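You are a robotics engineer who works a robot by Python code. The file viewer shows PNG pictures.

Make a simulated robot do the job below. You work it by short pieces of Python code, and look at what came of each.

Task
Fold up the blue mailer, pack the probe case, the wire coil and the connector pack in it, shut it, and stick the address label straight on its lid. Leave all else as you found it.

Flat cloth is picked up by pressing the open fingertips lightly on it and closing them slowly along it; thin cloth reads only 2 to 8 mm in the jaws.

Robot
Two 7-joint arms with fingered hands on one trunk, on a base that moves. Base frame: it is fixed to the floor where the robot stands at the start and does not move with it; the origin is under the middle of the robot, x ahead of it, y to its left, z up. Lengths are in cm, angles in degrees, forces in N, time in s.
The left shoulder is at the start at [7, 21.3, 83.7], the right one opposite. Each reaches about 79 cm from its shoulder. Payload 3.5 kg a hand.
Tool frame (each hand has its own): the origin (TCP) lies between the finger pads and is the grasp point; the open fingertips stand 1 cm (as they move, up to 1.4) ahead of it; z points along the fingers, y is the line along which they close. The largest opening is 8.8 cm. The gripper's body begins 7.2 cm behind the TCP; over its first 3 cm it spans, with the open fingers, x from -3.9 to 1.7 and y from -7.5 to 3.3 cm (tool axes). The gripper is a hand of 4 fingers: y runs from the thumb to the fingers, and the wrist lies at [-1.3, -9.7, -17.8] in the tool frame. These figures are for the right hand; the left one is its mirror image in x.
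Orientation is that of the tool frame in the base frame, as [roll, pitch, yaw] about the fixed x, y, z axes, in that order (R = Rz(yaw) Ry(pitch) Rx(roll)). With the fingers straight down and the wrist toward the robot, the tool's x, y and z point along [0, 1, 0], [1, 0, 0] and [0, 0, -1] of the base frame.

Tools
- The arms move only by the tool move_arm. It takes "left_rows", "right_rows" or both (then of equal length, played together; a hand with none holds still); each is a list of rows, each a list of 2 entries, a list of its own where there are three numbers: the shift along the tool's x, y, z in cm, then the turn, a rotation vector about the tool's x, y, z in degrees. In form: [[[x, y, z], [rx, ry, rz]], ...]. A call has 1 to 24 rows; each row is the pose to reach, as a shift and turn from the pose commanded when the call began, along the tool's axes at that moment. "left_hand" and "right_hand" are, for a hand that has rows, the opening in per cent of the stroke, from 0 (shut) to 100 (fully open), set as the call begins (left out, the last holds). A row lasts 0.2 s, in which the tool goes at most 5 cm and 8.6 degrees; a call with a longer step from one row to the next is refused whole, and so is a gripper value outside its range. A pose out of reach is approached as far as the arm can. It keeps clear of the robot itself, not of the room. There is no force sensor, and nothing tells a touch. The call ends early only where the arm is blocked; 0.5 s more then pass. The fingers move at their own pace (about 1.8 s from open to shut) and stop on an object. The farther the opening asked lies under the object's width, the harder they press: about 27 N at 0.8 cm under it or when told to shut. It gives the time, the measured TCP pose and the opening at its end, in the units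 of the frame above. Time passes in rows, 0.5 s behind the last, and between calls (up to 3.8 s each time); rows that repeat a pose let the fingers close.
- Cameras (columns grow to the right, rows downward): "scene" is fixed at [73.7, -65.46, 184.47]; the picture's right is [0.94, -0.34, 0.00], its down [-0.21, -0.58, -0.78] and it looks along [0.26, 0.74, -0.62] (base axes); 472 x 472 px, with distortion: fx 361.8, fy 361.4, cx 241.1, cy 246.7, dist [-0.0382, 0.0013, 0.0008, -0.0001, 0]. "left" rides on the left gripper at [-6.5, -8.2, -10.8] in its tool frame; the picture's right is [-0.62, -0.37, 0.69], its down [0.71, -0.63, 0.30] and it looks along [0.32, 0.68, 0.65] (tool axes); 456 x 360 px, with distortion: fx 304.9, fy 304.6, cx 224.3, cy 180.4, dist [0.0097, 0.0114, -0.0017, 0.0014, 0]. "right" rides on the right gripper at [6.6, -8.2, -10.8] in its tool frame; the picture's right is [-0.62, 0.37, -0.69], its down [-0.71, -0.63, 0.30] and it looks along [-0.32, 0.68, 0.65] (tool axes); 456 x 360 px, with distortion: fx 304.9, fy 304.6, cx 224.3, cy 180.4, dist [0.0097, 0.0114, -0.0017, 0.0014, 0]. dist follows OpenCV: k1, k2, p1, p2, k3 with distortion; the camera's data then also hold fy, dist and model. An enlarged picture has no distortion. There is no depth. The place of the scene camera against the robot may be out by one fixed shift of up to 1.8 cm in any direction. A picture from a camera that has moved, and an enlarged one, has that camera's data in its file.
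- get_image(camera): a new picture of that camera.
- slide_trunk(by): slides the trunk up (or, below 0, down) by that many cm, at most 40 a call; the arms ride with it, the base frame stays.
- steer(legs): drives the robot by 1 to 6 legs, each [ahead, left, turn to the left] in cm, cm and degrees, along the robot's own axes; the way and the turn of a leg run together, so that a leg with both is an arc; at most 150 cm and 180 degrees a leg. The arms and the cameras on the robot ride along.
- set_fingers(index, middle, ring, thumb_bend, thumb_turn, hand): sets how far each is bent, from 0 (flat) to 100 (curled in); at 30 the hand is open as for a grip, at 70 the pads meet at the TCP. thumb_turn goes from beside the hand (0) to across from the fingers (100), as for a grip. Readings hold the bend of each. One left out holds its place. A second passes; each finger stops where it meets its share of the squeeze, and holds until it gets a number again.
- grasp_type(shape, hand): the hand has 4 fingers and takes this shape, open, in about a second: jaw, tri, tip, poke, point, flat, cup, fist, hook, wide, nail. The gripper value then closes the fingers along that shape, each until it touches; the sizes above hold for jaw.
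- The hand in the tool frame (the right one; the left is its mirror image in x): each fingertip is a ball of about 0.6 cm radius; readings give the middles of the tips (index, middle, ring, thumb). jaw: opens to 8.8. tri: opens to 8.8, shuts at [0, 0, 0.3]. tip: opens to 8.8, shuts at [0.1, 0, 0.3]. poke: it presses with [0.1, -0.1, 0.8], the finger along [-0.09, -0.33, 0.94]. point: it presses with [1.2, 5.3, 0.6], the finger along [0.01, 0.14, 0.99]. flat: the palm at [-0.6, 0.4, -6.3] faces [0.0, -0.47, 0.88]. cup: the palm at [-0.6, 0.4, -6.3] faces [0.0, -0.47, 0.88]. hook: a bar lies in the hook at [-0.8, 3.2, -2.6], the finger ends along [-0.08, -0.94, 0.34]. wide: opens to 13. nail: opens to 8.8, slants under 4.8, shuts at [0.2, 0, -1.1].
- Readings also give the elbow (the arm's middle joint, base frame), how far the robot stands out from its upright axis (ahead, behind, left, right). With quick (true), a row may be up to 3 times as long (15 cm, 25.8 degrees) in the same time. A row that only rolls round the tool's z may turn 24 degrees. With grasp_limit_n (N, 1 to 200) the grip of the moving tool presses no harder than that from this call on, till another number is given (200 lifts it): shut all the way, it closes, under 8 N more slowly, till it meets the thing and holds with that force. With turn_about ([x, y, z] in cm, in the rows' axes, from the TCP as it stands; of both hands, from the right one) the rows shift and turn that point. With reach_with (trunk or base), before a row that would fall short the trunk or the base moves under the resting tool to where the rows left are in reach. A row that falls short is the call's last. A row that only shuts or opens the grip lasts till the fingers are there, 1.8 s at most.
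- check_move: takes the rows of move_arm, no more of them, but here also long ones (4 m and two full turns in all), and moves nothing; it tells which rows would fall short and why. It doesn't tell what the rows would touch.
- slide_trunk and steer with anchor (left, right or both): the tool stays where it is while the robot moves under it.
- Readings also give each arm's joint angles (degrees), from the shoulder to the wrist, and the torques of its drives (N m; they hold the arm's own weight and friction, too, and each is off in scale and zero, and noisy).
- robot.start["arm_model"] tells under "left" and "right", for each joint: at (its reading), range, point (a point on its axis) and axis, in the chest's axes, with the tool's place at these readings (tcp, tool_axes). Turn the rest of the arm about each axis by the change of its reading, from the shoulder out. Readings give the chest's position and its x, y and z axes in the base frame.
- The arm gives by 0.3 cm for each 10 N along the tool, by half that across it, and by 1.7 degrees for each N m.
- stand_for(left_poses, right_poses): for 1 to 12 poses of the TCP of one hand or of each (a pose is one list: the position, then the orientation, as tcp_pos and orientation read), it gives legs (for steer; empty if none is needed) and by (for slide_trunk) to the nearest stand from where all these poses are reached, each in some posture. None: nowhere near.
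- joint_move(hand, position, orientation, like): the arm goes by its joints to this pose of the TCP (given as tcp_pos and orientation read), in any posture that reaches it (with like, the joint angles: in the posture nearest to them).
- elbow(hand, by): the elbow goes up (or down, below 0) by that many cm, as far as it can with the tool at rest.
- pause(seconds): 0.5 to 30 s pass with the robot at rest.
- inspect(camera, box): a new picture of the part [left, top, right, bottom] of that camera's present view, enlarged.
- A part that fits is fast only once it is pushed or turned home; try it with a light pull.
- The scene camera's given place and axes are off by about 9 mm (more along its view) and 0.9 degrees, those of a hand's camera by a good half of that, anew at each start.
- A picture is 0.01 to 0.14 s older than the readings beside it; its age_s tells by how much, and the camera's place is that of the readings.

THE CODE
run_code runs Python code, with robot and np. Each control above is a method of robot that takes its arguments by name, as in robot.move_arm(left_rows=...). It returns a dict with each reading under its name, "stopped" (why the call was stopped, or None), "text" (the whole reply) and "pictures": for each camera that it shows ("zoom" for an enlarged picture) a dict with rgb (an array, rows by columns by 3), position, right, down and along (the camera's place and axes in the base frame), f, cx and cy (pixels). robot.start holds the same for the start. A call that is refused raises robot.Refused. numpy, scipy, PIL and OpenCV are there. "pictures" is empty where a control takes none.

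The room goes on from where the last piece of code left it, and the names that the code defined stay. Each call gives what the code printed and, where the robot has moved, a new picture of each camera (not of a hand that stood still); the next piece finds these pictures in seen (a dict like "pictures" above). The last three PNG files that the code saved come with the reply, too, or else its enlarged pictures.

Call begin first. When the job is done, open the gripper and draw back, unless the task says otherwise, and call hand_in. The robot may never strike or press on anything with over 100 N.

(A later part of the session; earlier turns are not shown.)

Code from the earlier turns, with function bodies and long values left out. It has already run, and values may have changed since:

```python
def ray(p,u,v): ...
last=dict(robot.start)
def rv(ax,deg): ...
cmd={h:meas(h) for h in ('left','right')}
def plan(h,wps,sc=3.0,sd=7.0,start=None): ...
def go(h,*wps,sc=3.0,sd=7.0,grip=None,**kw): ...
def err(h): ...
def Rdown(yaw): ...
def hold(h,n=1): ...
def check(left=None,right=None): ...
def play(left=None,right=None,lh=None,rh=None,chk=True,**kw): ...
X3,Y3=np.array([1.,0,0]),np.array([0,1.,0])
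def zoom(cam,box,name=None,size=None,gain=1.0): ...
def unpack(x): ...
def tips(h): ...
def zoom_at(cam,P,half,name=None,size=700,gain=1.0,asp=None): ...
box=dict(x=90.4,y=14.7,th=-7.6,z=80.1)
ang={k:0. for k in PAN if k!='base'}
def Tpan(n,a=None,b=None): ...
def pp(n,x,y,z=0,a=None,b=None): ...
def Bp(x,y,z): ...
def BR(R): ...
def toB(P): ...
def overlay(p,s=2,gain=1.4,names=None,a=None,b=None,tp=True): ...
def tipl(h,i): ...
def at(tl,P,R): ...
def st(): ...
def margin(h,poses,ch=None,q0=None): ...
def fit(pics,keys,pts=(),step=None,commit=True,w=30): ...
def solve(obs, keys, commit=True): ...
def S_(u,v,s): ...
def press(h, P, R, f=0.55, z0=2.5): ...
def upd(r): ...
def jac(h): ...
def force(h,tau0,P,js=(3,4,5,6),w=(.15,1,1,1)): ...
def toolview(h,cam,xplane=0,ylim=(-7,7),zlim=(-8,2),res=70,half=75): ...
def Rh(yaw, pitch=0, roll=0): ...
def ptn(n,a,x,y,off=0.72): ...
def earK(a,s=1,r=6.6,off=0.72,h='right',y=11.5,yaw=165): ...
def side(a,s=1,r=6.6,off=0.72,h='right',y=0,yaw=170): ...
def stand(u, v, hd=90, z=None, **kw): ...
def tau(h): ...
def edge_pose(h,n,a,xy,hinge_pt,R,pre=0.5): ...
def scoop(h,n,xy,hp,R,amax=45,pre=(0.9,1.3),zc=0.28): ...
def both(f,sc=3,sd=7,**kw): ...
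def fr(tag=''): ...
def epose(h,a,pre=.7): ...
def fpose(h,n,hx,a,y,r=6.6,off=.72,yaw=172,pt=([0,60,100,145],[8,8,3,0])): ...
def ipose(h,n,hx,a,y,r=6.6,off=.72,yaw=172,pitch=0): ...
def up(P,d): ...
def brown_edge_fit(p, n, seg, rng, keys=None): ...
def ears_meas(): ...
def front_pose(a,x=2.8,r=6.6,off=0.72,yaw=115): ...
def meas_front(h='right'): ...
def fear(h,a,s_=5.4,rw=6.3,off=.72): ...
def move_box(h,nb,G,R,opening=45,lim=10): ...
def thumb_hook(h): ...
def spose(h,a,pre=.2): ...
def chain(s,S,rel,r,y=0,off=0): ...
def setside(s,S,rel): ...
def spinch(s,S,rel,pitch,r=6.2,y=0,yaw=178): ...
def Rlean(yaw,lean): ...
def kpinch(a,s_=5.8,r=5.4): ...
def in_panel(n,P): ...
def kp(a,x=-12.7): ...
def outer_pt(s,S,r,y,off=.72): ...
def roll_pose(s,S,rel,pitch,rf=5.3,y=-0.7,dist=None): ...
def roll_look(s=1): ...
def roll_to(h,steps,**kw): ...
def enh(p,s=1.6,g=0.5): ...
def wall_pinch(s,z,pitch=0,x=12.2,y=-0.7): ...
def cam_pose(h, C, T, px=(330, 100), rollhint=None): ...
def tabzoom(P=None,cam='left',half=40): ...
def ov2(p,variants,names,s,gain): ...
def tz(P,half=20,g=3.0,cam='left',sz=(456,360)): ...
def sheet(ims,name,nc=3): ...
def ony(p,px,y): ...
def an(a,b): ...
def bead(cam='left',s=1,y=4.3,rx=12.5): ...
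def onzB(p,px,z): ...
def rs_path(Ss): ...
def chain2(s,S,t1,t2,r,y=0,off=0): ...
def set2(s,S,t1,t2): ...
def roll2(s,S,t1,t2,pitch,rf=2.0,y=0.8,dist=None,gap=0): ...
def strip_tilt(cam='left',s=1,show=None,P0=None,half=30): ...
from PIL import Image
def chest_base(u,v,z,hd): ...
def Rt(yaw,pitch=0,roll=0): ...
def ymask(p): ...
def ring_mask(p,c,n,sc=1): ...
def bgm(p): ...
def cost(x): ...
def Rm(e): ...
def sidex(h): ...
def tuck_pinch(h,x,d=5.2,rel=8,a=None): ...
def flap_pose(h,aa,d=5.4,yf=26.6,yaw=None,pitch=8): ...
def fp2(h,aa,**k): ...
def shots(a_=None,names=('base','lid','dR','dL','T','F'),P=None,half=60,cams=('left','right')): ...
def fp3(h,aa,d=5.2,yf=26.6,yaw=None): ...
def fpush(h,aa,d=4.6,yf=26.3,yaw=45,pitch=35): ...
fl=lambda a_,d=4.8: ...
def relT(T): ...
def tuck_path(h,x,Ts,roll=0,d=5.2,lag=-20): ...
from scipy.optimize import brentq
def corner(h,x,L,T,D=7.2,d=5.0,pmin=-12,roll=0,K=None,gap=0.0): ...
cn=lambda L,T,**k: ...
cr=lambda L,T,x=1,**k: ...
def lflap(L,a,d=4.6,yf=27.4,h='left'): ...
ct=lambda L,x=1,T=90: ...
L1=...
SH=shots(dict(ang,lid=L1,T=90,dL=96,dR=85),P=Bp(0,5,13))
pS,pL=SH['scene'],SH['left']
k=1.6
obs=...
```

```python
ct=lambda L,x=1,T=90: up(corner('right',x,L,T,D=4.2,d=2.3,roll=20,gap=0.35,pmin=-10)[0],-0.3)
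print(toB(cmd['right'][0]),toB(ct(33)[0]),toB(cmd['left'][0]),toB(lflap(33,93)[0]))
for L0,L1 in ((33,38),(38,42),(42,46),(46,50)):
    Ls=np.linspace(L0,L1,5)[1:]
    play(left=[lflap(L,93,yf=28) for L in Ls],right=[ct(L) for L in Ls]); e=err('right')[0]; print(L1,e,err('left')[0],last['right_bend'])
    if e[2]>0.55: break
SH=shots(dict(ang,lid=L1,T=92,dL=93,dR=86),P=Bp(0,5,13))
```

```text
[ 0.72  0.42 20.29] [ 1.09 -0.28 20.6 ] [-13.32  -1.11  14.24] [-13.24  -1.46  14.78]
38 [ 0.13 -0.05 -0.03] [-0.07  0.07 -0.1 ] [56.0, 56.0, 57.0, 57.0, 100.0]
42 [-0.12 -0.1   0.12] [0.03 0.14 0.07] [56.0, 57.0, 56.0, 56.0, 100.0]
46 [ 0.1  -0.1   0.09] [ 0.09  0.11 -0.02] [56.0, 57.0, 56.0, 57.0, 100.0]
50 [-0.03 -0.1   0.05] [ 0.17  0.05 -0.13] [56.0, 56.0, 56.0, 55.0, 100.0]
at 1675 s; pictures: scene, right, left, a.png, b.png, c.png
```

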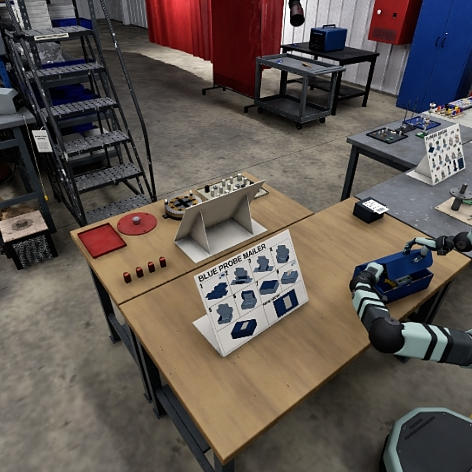

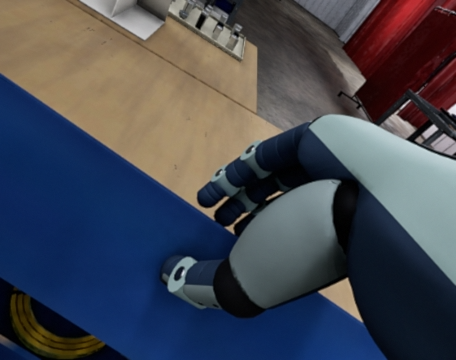

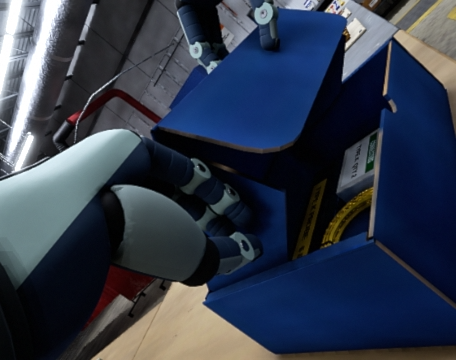

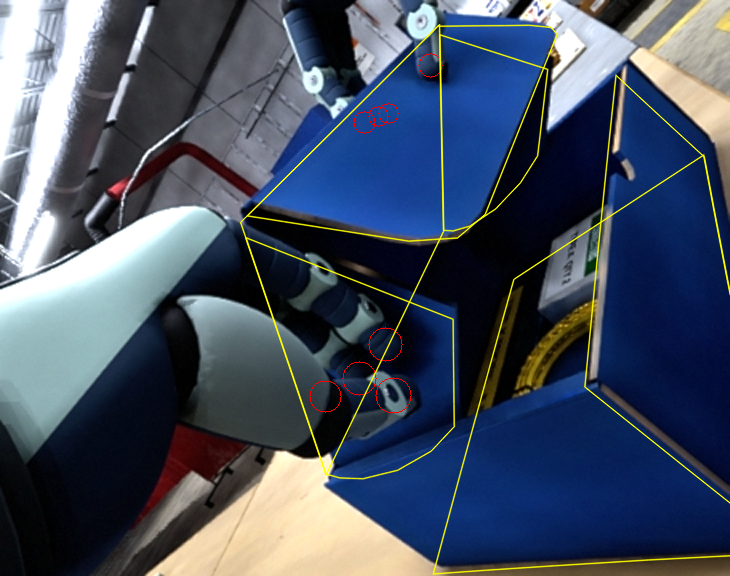

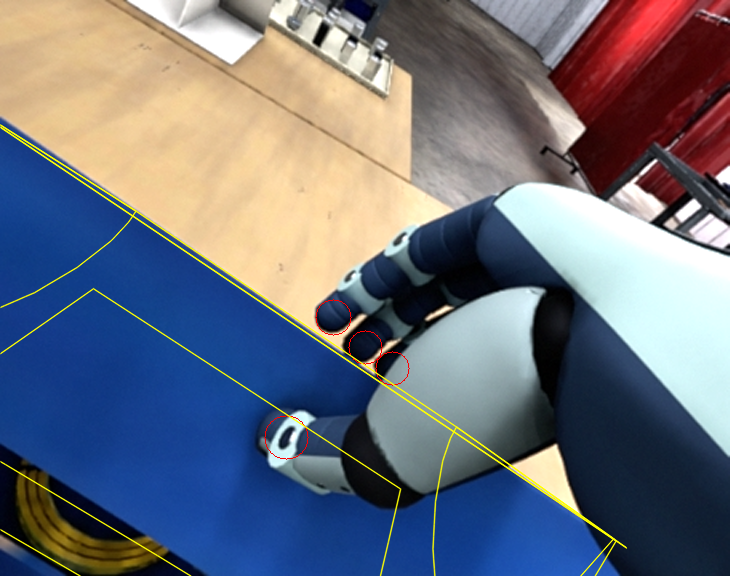

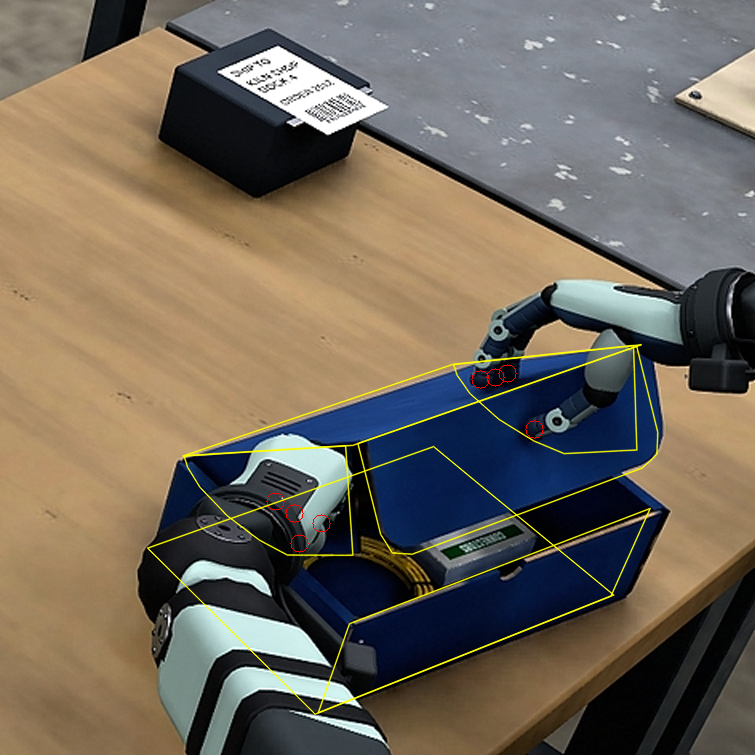

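```python
P0=cmd['left'][0]; Bm=BR(np.eye(3))
go('left',(P0+Bm@[-4,0,1],None),sc=.8)
go('left',(Bp(-25,3.0,12),Rh(30,25)),sc=2)
st()
SH=shots(dict(ang,lid=49,T=92,dL=88,dR=88),P=Bp(0,2,10),half=45,cams=('left',))
pz=zoom_at('left',Bp(-6,-5,10),110); Image.fromarray(overlay(pz,1.8,1.8,names=['base','lid','dR','dL','T','F'],a=dict(ang,lid=49,T=92,dL=88,dR=88))).save('b.png')
```

```text
left err [0.2  0.02 0.08] [-0.22  0.03 -0.  ] bend [67.0, 67.0, 67.0, 67.0, 100.0] q [118.  54.  46.  78.   2. -47. -91.]
right err [-0.02 -0.09  0.03] [ 0.14 -0.04  0.12] bend [56.0, 56.0, 56.0, 56.0, 100.0] q [134.  22.  68. 120.  59.  22.  17.]
at 1678 s; pictures: scene, left, a.png, c.png, b.png
```

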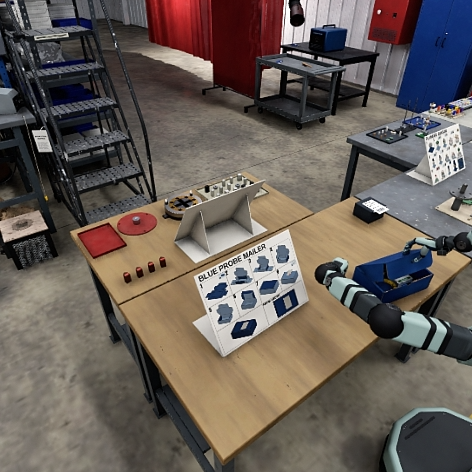

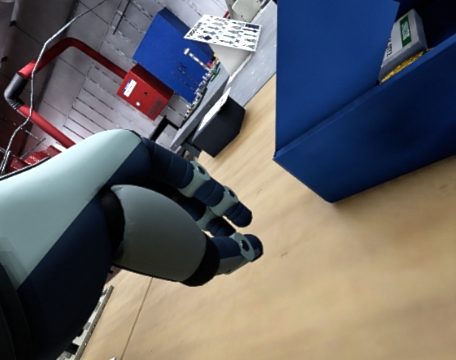

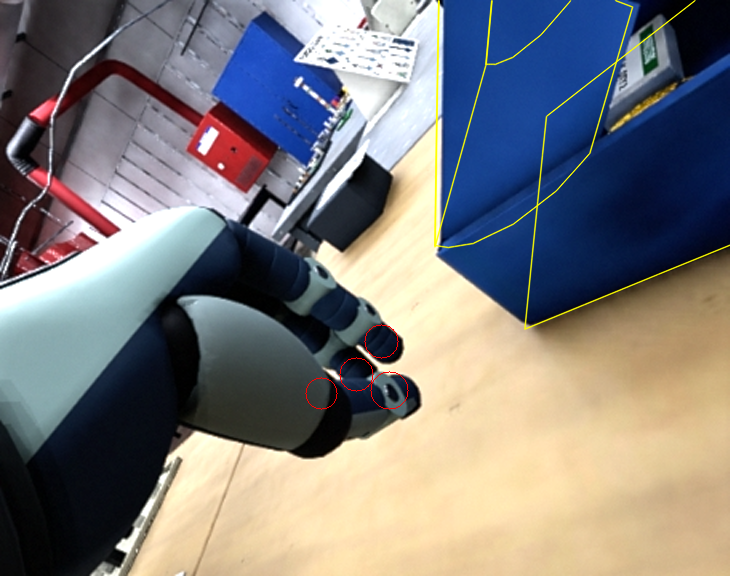

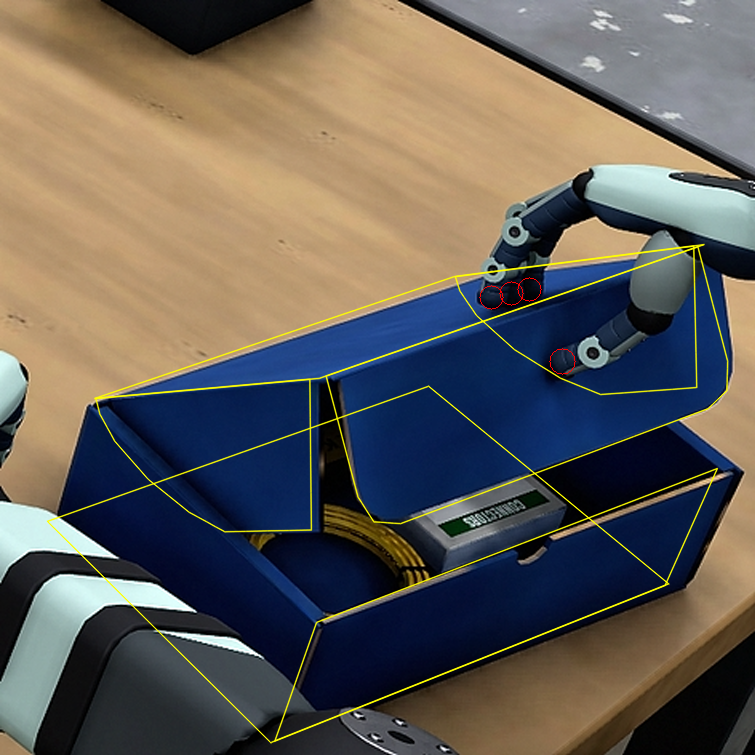

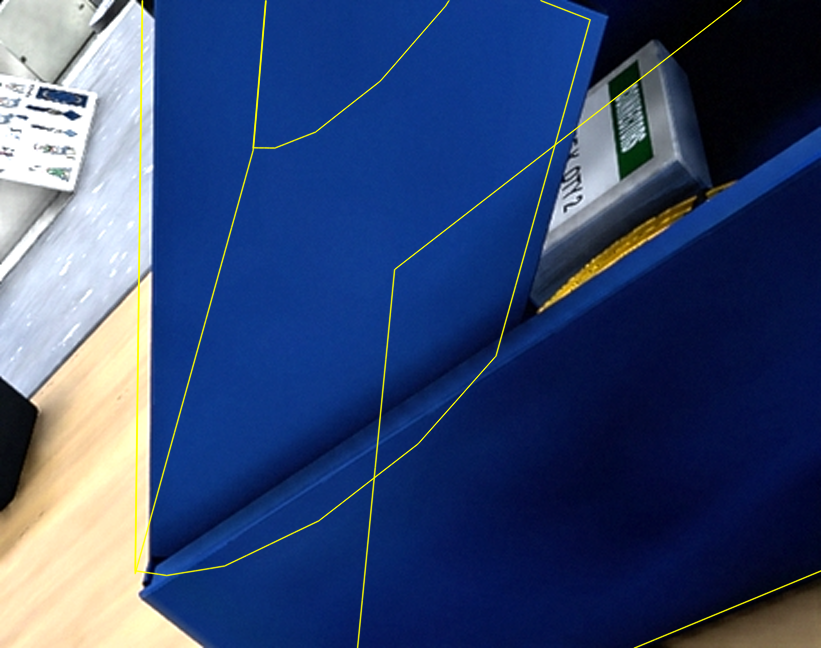

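```python
CPo=cam_pose('left',Bp(-34,-9,16),Bp(0,-7,9),px=(310,110),rollhint=Rh(0,25))
print(toB(CPo[0]),np.round(BR(np.eye(3)).T@CPo[1],2),[round(m[0]) for m in margin('left',[CPo],q0=last['left_joint angles'])], CPo[0], CPo[0]+CPo[1]@[1.3,-9.7,-17.8])
go('left',CPo,sc=2.5)
pz=zoom_at('left',Bp(-6,-4,10),130); Image.fromarray(overlay(pz,1.8,1.8,names=['base','lid','dR','dL','T','F'],a=dict(ang,lid=49,T=92,dL=88,dR=88))).save('b.png')
st()
```

```text
[-21.41  -1.62  11.91] [[-0.07  0.81  0.58]
 [ 1.    0.05  0.06]
 [ 0.02  0.58 -0.82]] [42] [73.08 17.75 92.01] [ 55.15  21.15 100.93]
left err [0.01 0.04 0.02] [-0.07 -0.12 -0.03] bend [67.0, 67.0, 67.0, 67.0, 100.0] q [104.  52.  56.  69. -13. -73. -94.]
right err [-0.01 -0.1   0.02] [ 0.14 -0.04  0.22] bend [56.0, 56.0, 56.0, 57.0, 100.0] q [134.  22.  68. 120.  59.  22.  17.]
at 1680 s; pictures: scene, left, b.png
```

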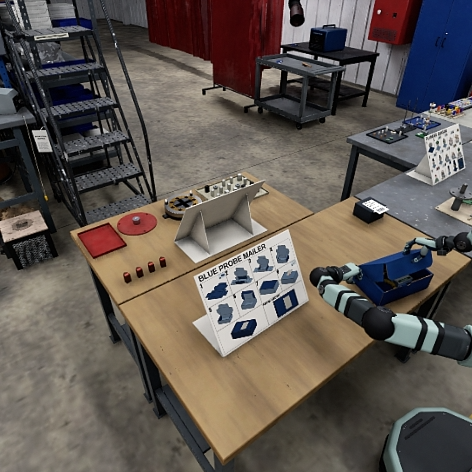

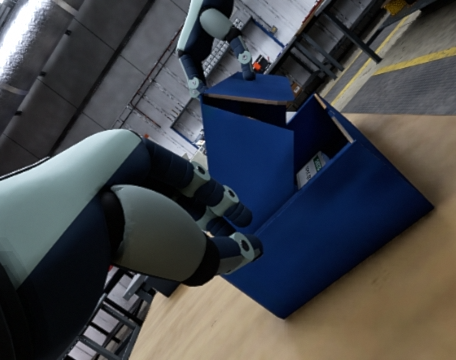

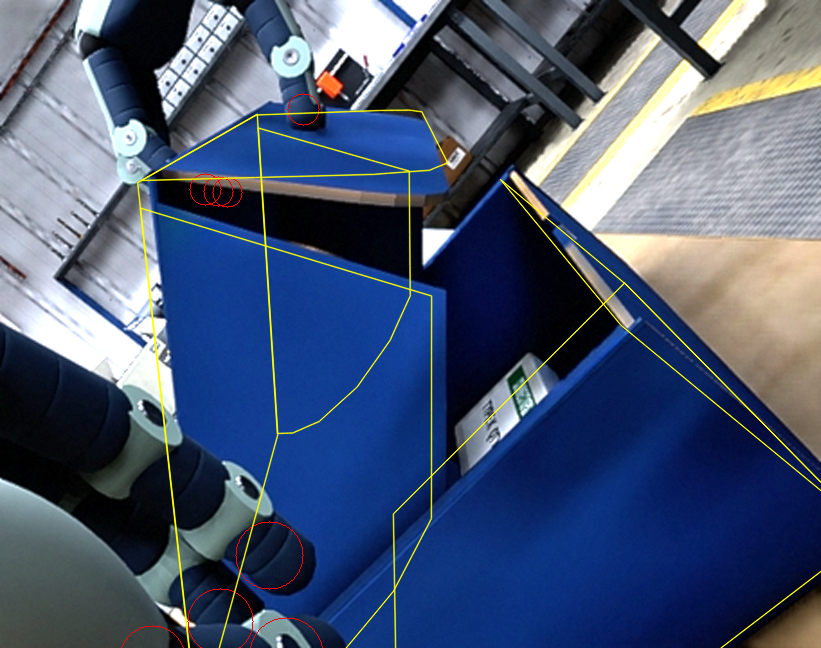

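```python
pS=SH['scene']; k=1.6; j=1.8
obs=[(pz,'F',(-12.6,-16.1),S_(634,325,j)),(pz,'F',(12.6,-16.1),S_(511,172,j)),(pz,'dL',(-18.7,29.1),S_(445,290,j)),(pz,'dR',(18.7,29.1),S_(421,168,j)),(pz,'lid',(-11.8,32.1),S_(152,182,j)),(pz,'T',((-11.4,32.1),(-11.4,37.7)),S_(380,199,j)),(pz,'T',((-9.5,39.5),(9.5,39.5)),S_(443,150,j)),
(pS,'base',(12.85,-8.25),S_(684,587,k)),(pS,'base',(-12.85,8.25),S_(58,514,k)),(pS,'F',(12.6,-16.1),S_(738,470,k)),(pS,'F',(-12.6,-16.1),S_(323,624,k)),(pS,'lid',(-11.8,32.1),S_(326,378,k)),(pS,'dL',(-18.7,29.1),S_(321,531,k)),(pS,'K',(-12.6,16.1),S_(92,404,k)),(pS,'T',((-9.5,39.5),(9.5,39.5)),S_(540,473,k))]
obs=[o for o in obs if not (o[0] is pz and o[1]=='dR')]
solve(obs,['x','y','th','K','lid','dL','T'])
ang['dR']=88
Image.fromarray(overlay(pz,1.8,1.8,names=['base','lid','dR','dL','T','F'])).save('b.png')
print(toB(tips('right')),toB(pp('T',0,39.5,0)),toB(pp('F',0,-16.1,0)))
for L in (55,60,63,66,70): print(L,[np.round(toB(pp('T',0,39.5,0,dict(ang,lid=L,T=T)))[1:],2) for T in (98,102,106)])
```

```text
{'x': 94.7, 'y': 14.7, 'th': -12.3, 'K': 88.1, 'lid': 50.7, 'dL': 90.4, 'T': 98.2} res [-5.9 -4.8 -0.8 -2.6 -2.5  0.9 -0.  -2.4  0.1  0.9 -1.1  2.1 -0.1  3.6 -4.2  3.  -0.  -0.9  0.8  2.5  0.3  0.1 -0.5 -2.5 -1. ]
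[[ 0.09 -1.32 17.8 ]
 [ 1.6  -1.21 17.44]
 [ 2.91 -1.09 17.2 ]
 [ 0.71 -5.58 16.74]] [ 0.   -7.56 12.18] [ 0.   -8.15  7.85]
55 [array([-7.86, 10.98]), array([-7.4 , 10.74]), array([-6.92, 10.54])]
60 [array([-8.07,  9.54]), array([-7.59,  9.35]), array([-7.1 ,  9.19])]
63 [array([-8.13,  8.67]), array([-7.65,  8.5 ]), array([-7.15,  8.37])]
66 [array([-8.16,  7.8 ]), array([-7.66,  7.66]), array([-7.15,  7.55])]
70 [array([-8.11,  6.63]), array([-7.61,  6.53]), array([-7.09,  6.46])]
at 1680 s; pictures: b.png
```

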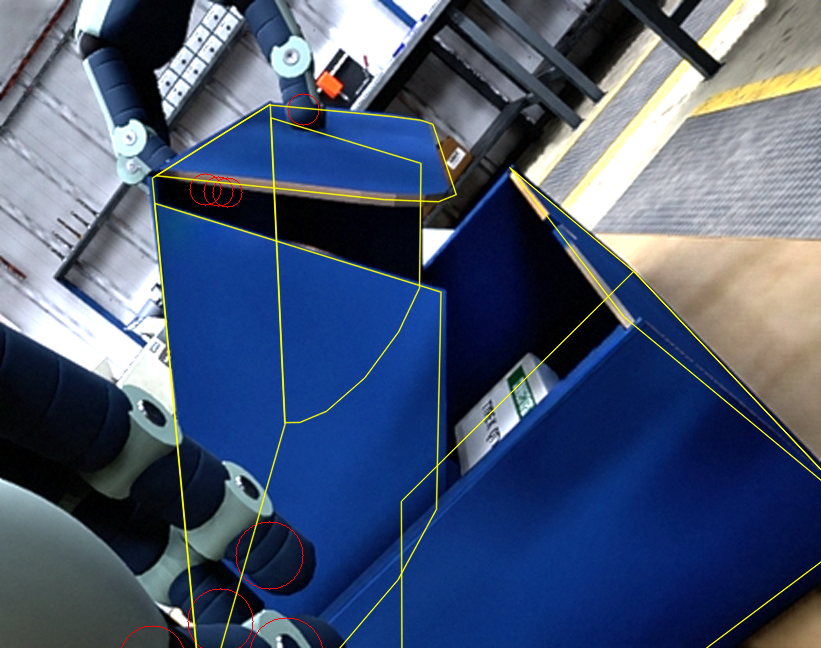

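```python
def swing(P,dL,back=0.0):
    o=pp('lid',0,16.1,0); ax=BR(np.eye(3))[:,0]; Rr=rv(ax,dL)
    return (o+Rr@(P[0]-o)+BR(np.eye(3))@[0,back,0],Rr@P[1])
H0=cmd['right']; L00=ang['lid']
go('right',*[swing(H0,d_,0.025*d_) for d_ in (2,4,6,8,10)],sc=.4,sd=1.5)
st()
def side_view(a_,name='b.png',P=None,half=70):
    p=zoom_at('left',Bp(-6,-7.5,9.5) if P is None else P,half); Image.fromarray(overlay(p,1.8,1.8,names=['lid','T','F'],a=a_)).save(name); return p
pz=side_view(dict(ang,lid=L00+10,T=102))
pS=zoom_at('scene',Bp(0,-4,9),35); Image.fromarray(overlay(pS,1.6,1.5,names=['lid','T','F'],a=dict(ang,lid=L00+10,T=102))).save('c.png')
```

```text
left err [ 0.1  -0.    0.11] [-0.07 -0.12 -0.13] bend [67.0, 67.0, 67.0, 67.0, 100.0] q [104.  52.  55.  69. -13. -73. -94.]
right err [ 0.05 -0.06 -0.02] [-0.42 -0.24  0.2 ] bend [56.0, 57.0, 57.0, 56.0, 100.0] q [132.  16.  65. 128.  64.  39.  29.]
at 1683 s; pictures: scene, right, b.png, c.png
```

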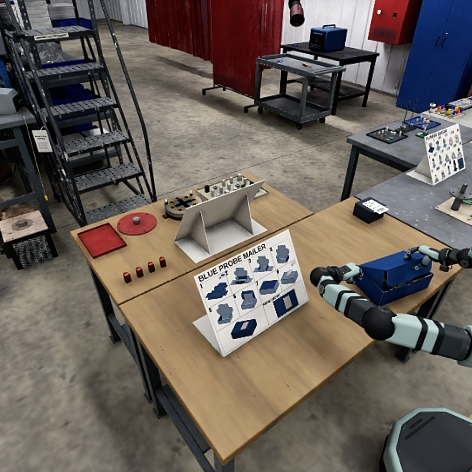

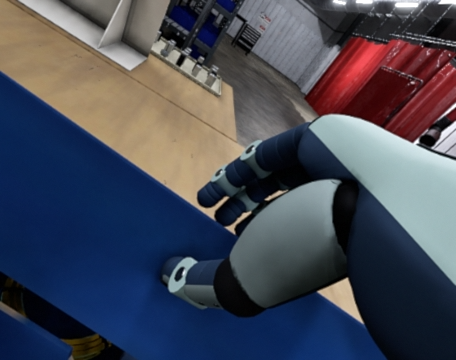

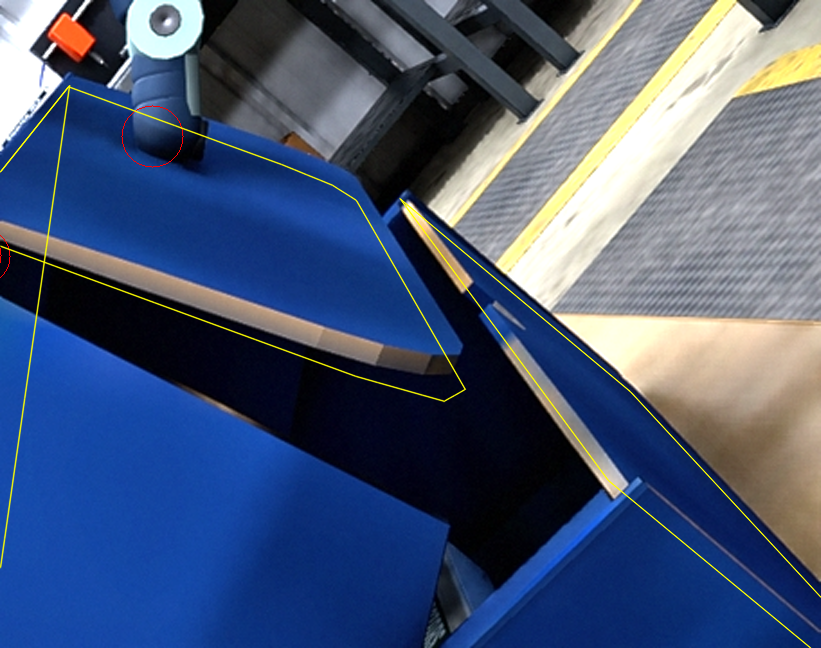

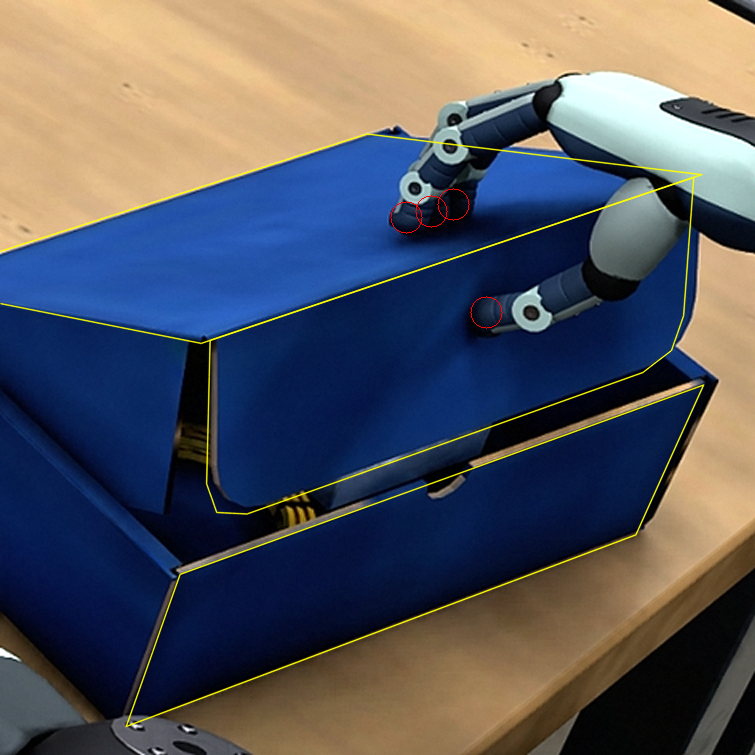

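```python
def onx(p,px,x):
    o,d=ray(p,*px); o_=toB(o); d_=toB(o+d)-o_; return o_+d_*(x-o_[0])/d_[0]
print('tip',onx(pz,S_(461,352,1.8),-9.5),onx(pz,S_(361,195,1.8),9.5))
print('wall inner',onx(pz,S_(617,497,1.8),-12.3),onx(pz,S_(403,207,1.8),12.1),onx(pz,S_(467,292,1.8),1.3))
print('tuck side',onx(pz,S_(0,222,1.8),-11.4),onx(pz,S_(322,327,1.8),-11.4), 'lid corner',onx(pz,S_(66,75,1.8),11.8))
print(toB(pz['position']),toB(tips('right')))
```

```text
tip [-9.5  -7.95  9.55] [ 9.5  -7.76  9.13]
wall inner [-12.3   -8.05   7.5 ] [12.1  -8.07  7.73] [ 1.3  -8.06  7.56]
tuck side [-11.4   -5.62  15.72] [-11.4   -7.22  11.61] lid corner [11.8  -5.31 16.35]
[-35.2   -9.85  16.06] [[ 0.14 -2.59 15.89]
 [ 1.65 -2.42 15.56]
 [ 2.91 -2.28 15.38]
 [ 0.77 -6.54 14.27]]
at 1683 s; pictures: none, as the robot has not moved
```

```python
go('right',swing(H0,11.5,0.42),swing(H0,13,0.55),swing(H0,14.3,0.6),sc=.25,sd=1.2)
st()
pz=side_view(dict(ang,lid=L00+13,T=102),half=45,P=Bp(-4,-7.8,8.3))
pS=zoom_at('scene',Bp(0,-4,9),35); Image.fromarray(overlay(pS,1.6,1.5,names=['F'])).save('c.png')
```

```text
left err [0.1  0.03 0.1 ] [-0.07 -0.12 -0.03] bend [67.0, 67.0, 67.0, 67.0, 100.0] q [104.  52.  55.  69. -13. -73. -94.]
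right err [-0.01 -0.   -0.03] [-0.08  0.06  0.72] bend [56.0, 57.0, 56.0, 56.0, 100.0] q [130.  13.  63. 130.  68.  47.  35.]
at 1685 s; pictures: scene, right, b.png, c.png
```

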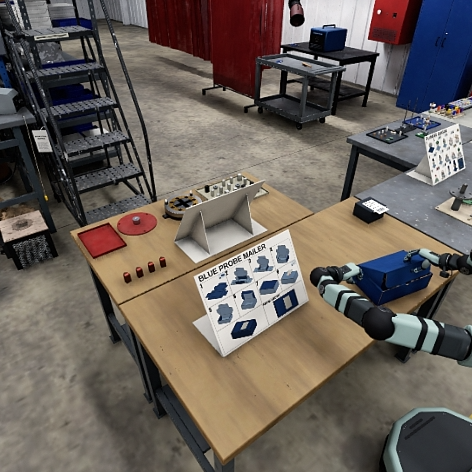

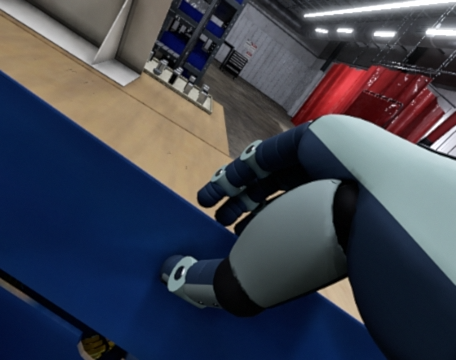

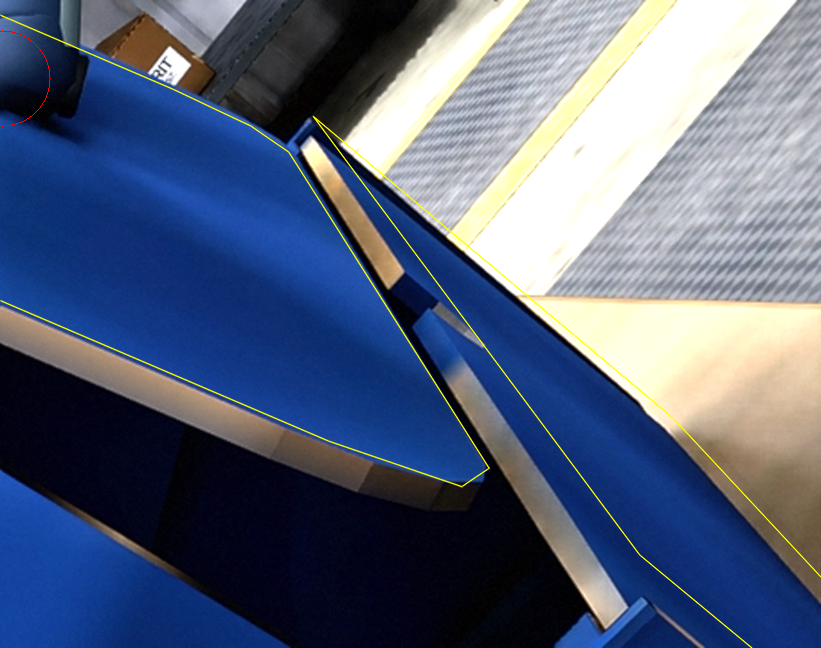

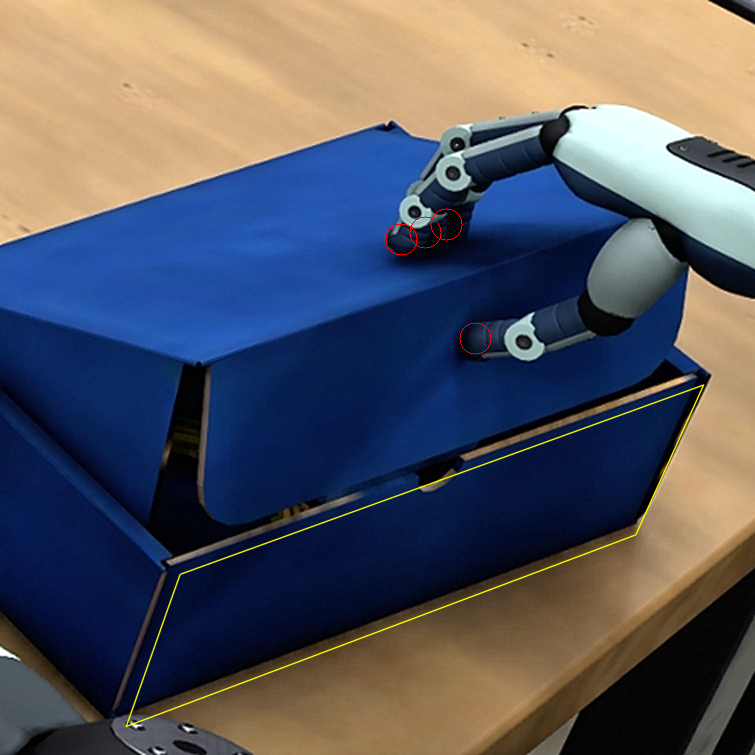

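```python
print('tip',onx(pz,S_(484,475,1.8),-9.5),onx(pz,S_(298,165,1.8),9.5))
print('wall inner',onx(pz,S_(603,630,1.8),-12.3),onx(pz,S_(301,150,1.8),12.1),onx(pz,S_(390,291,1.8),1.3),onx(pz,S_(414,325,1.8),-1.3))
print('wall outer',onx(pz,S_(626,608,1.8),-12.3),onx(pz,S_(311,137,1.8),12.1))
zoom_at('scene',Bp(-9,-7.7,8),8,'c.png',700,2.5)
zoom('right',[0,250,140,360],'a.png',700,2.5)
```

```text
tip [-9.5  -7.58  8.28] [ 9.5  -7.6   8.05]
wall inner [-12.3   -7.5    7.49] [12.1  -7.67  7.71] [ 1.3  -7.59  7.57] [-1.3  -7.63  7.68]
wall outer [-12.3   -7.75   7.49] [12.1  -7.91  7.73]
at 1685 s; pictures: c.png, a.png
```

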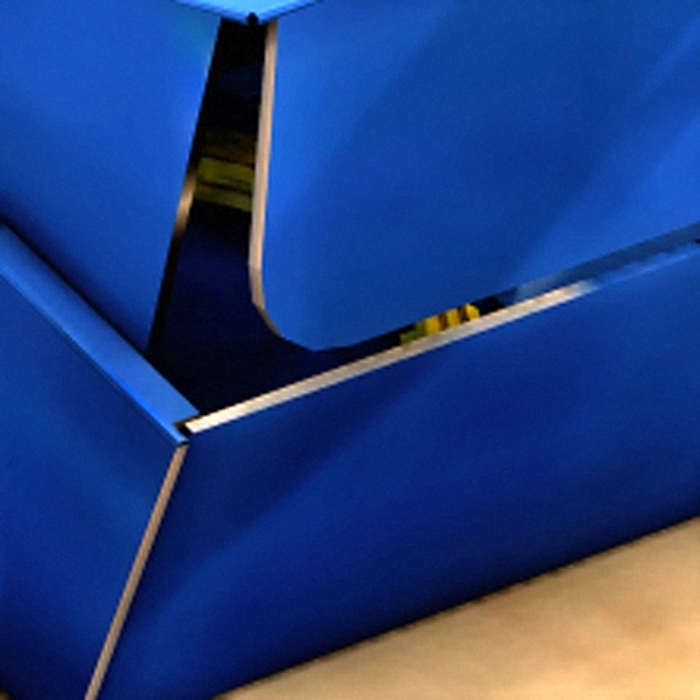

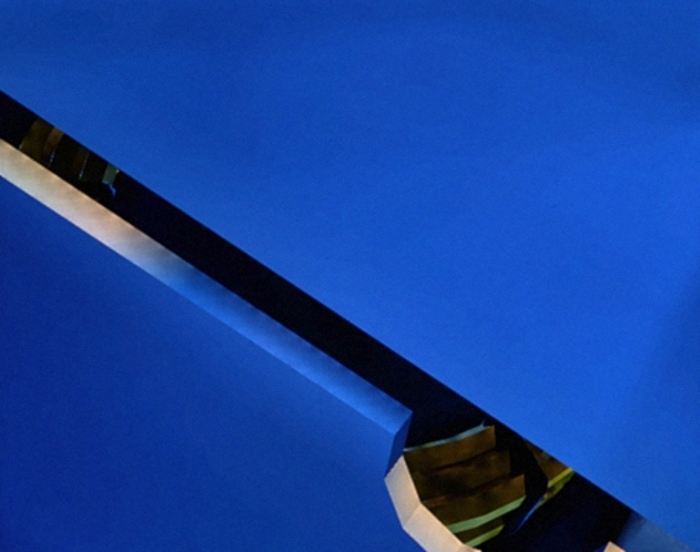

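```python
Bm=BR(np.eye(3)); sh=Bm@[0,0.46,0]; box['x']+=sh[0]; box['y']+=sh[1]; box['th']-=0.4
Lc=60
for D_,d_ in ((4.2,2.4),(7.2,5.2)):
    P,p_,f_=corner('right',1,Lc,100,D=D_,d=d_,roll=20,gap=0.4); print(round(p_),toB(P[0]),f_)
print(toB(cmd['right'][0]))
ce=lambda L,T: corner('right',1,L,T,D=7.2,d=5.2,roll=20,gap=0.4)[0]
print(check(right=plan('right',[ce(60,96),ce(63,105),ce(70,105)]))[:300])
H1=cmd['right']
go('right',swing(H1,-4,-0.2),sc=.4,sd=2)
P=ce(60,95); mid=(P[0]+Bm@[0,-0.3,0.3],P[1])
play(right=hold('right',1)+plan('right',[mid],sc=.3,sd=2)+[mid]*2,rh=68)
go('right',ce(60,99),ce(61,105),sc=.3,sd=1.5)
st(); print(toB(tips('right')))
pz=side_view(dict(ang,lid=61,T=105),half=60,P=Bp(-4,-7.8,9.3))
```

```text
27 [ 1.09 -4.88 15.54] [ 1.   30.24 -1.12]
30 [ 1.09 -4.7  13.78] [ 1.   28.54 -1.12]
[ 0.78 -5.17 14.28]
right hand would fall short: row 3 (row 3: the arm would meet the robot's body; short by 0.9 cm and 3.0 degrees; another posture of the arm reaches the last pose; with reach_with the robot looks for a place from which the rows are in reach)
right fingertips at the last pose, as now bent (base frame)
left err [0.13 0.02 0.08] [-0.07 -0.12 -0.03] bend [67.0, 67.0, 67.0, 67.0, 100.0] q [104.  52.  55.  69. -13. -73. -94.]
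right err [ 0.16 -0.02  0.08] [-0.66  0.2   0.6 ] bend [47.0, 47.0, 45.0, 46.0, 99.0] q [129.   9.  60. 130.  72.  53.  42.]
[[ 0.6  -1.52 14.73]
 [ 2.01 -1.28 14.39]
 [ 3.42 -1.02 14.34]
 [ 1.21 -7.09 11.64]]
at 1691 s; pictures: scene, right, b.png
```

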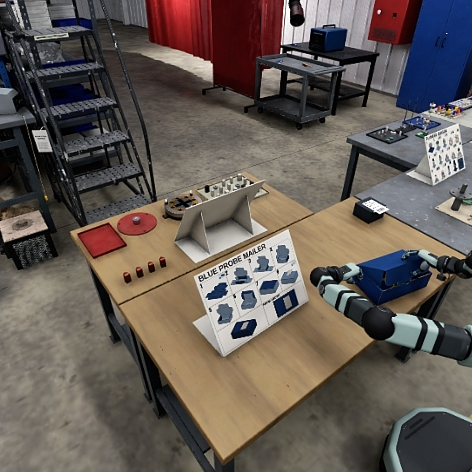

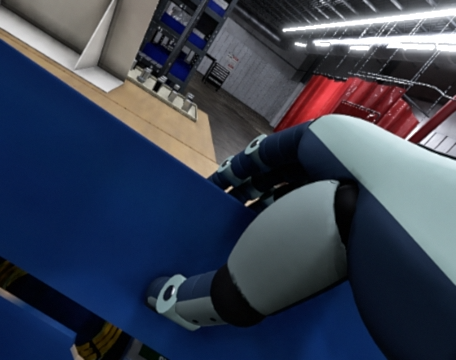

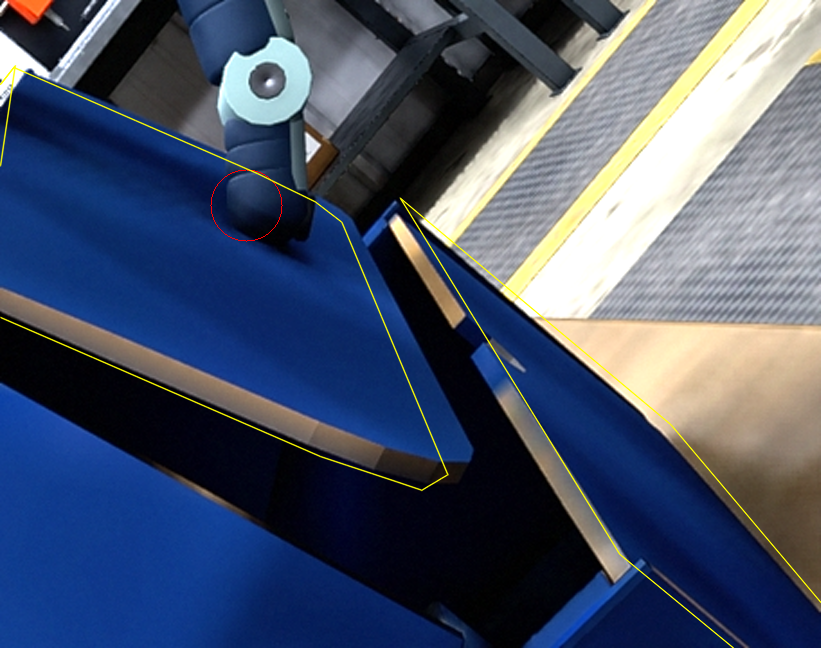

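```python
print('tip',onx(pz,S_(472,449,1.8),-9.5),onx(pz,S_(352,222,1.8),9.5))
print('wall inner',onx(pz,S_(614,582,1.8),-12.3),onx(pz,S_(390,221,1.8),12.1),onx(pz,S_(453,328,1.8),1.3),onx(pz,S_(472,355,1.8),-1.3))
H2=cmd['right']; Bm=BR(np.eye(3))
print(check(right=plan('right',[(H2[0]+Bm@[0,0.2,-1.4],H2[1]),(H2[0]+Bm@[0,0.2,-2.6],H2[1])],sc=.4))[:300])
```

```text
tip [-9.5  -7.65  8.95] [ 9.5  -7.37  8.78]
wall inner [-12.3   -7.86   7.55] [12.1  -7.7   7.76] [ 1.3  -7.72  7.65] [-1.3  -7.8   7.73]
every row is in reach
right fingertips at the last pose, as now bent (base frame): [[169.2, 16.6, 92.2], [170.5, 17.0, 91.9], [171.9, 17.4, 91.9], [170.2, 11.1, 89.0]]
at 1691 s; pictures: scene
```

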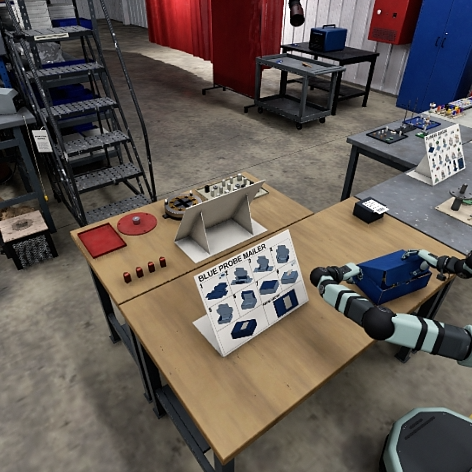

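```python
go('right',(H2[0]+Bm@[0,0.05,-0.8],H2[1]),sc=.2); print(err('right')[0])
a1=tz(Bp(-4,-7.8,8.3),45,1.8,'left',(600,474))
go('right',(H2[0]+Bm@[0,0.0,-1.7],H2[1]),sc=.2); print(err('right')[0])
a2=tz(Bp(-4,-7.8,8.3),45,1.8,'left',(600,474)); sheet([a1,a2],'a.png',2)
zoom_at('scene',Bp(0,-4,9),35,'c.png',800,1.5)
```

```text
[ 0.09 -0.03  0.21]
[-0.04 -0.09  0.11]
at 1693 s; pictures: scene, right, a.png, c.png
```

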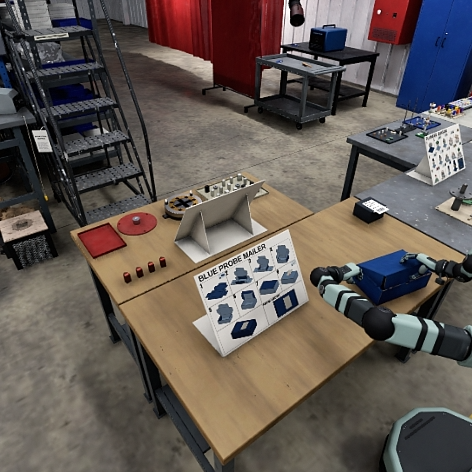

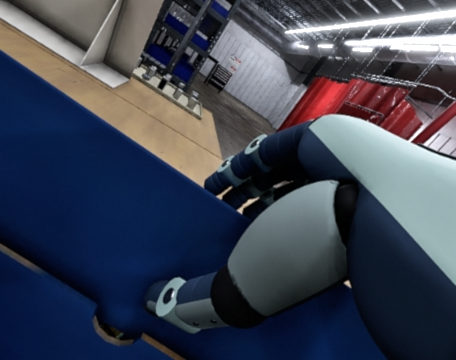

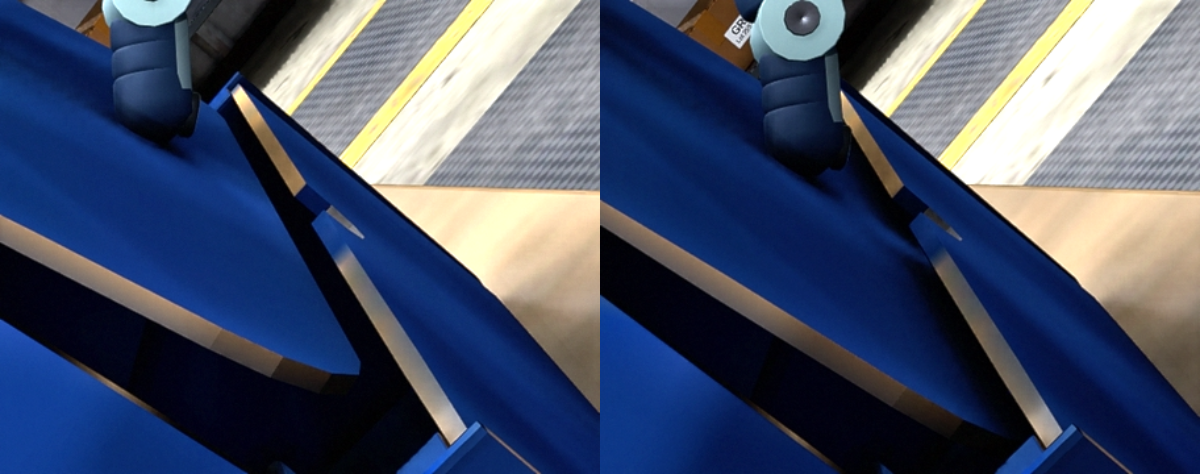

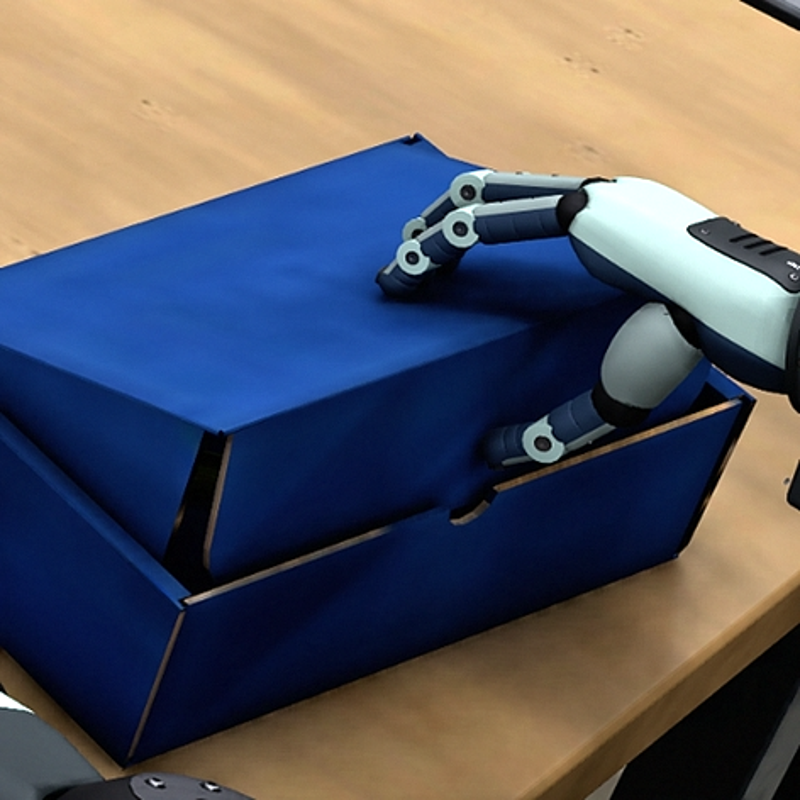

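```python
go('right',(H2[0]+Bm@[0,0.0,-2.3],H2[1]),sc=.2)
sh=Bm@[0,0.35,0]; box['x']+=sh[0]; box['y']+=sh[1]
T_=tips('right'); a_=dict(ang)
f=lambda L: min(-((T_[:3]-Tpan('lid',dict(ang,lid=L))[1])@Tpan('lid',dict(ang,lid=L))[0])[:,2])-0.72
Ln=brentq(f,50,95); print('lid now',Ln,toB(T_),(T_-Tpan('lid',dict(ang,lid=Ln))[1])@Tpan('lid',dict(ang,lid=Ln))[0])
tlo=tipl('right',1)
def lidpress(L,s,pitch,roll=10,x=1.2,off=0.85): return at(tlo,pp('lid',x,16.1+s,-off,dict(ang,lid=L)),BR(rv(X3,pitch)@rv(Y3,roll)@Rdown(90)))
print(toB(cmd['right'][0]),toB(lidpress(Ln,11,30,20,2,1.0)[0]))
go('right',lidpress(Ln+1,11.6,22,16,1.8,0.95),lidpress(Ln+2,12.6,12,10,1.2),sc=.35,sd=2)
for L in (78,83,87):
    go('right',lidpress(L,12.8,12),sc=.35); print(L,err('right')[0],last['right_bend'],toB(tips('right'))[:,2])
pz=side_view(dict(ang,lid=87,T=90),half=90,P=Bp(-4,-4,8.3))
zoom_at('scene',Bp(0,-1,7),40,'c.png',800,1.5)
```

```text
lid now 72.49882098887477 [[ 0.38 -2.04 12.51]
 [ 1.76 -1.69 12.33]
 [ 3.19 -1.5  12.14]
 [ 1.07 -7.78  9.26]] [[ 0.38 27.6  -0.89]
 [ 1.76 27.21 -0.84]
 [ 3.19 26.97 -0.72]
 [ 1.07 31.94  4.08]]
[ 1.09 -4.71 11.01] [ 1.23 -4.69 11.29]
78 [ 0.02 -0.09  0.1 ] [43.0, 43.0, 43.0, 43.0, 99.0] [11.98 11.92 11.97 10.6 ]
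83 [ 0.03 -0.16  0.1 ] [43.0, 43.0, 43.0, 43.0, 99.0] [10.89 10.82 10.9   9.52]
87 [-0.04 -0.19  0.05] [43.0, 43.0, 43.0, 43.0, 99.0] [9.96 9.88 9.95 8.6 ]
at 1700 s; pictures: scene, right, b.png, c.png
```

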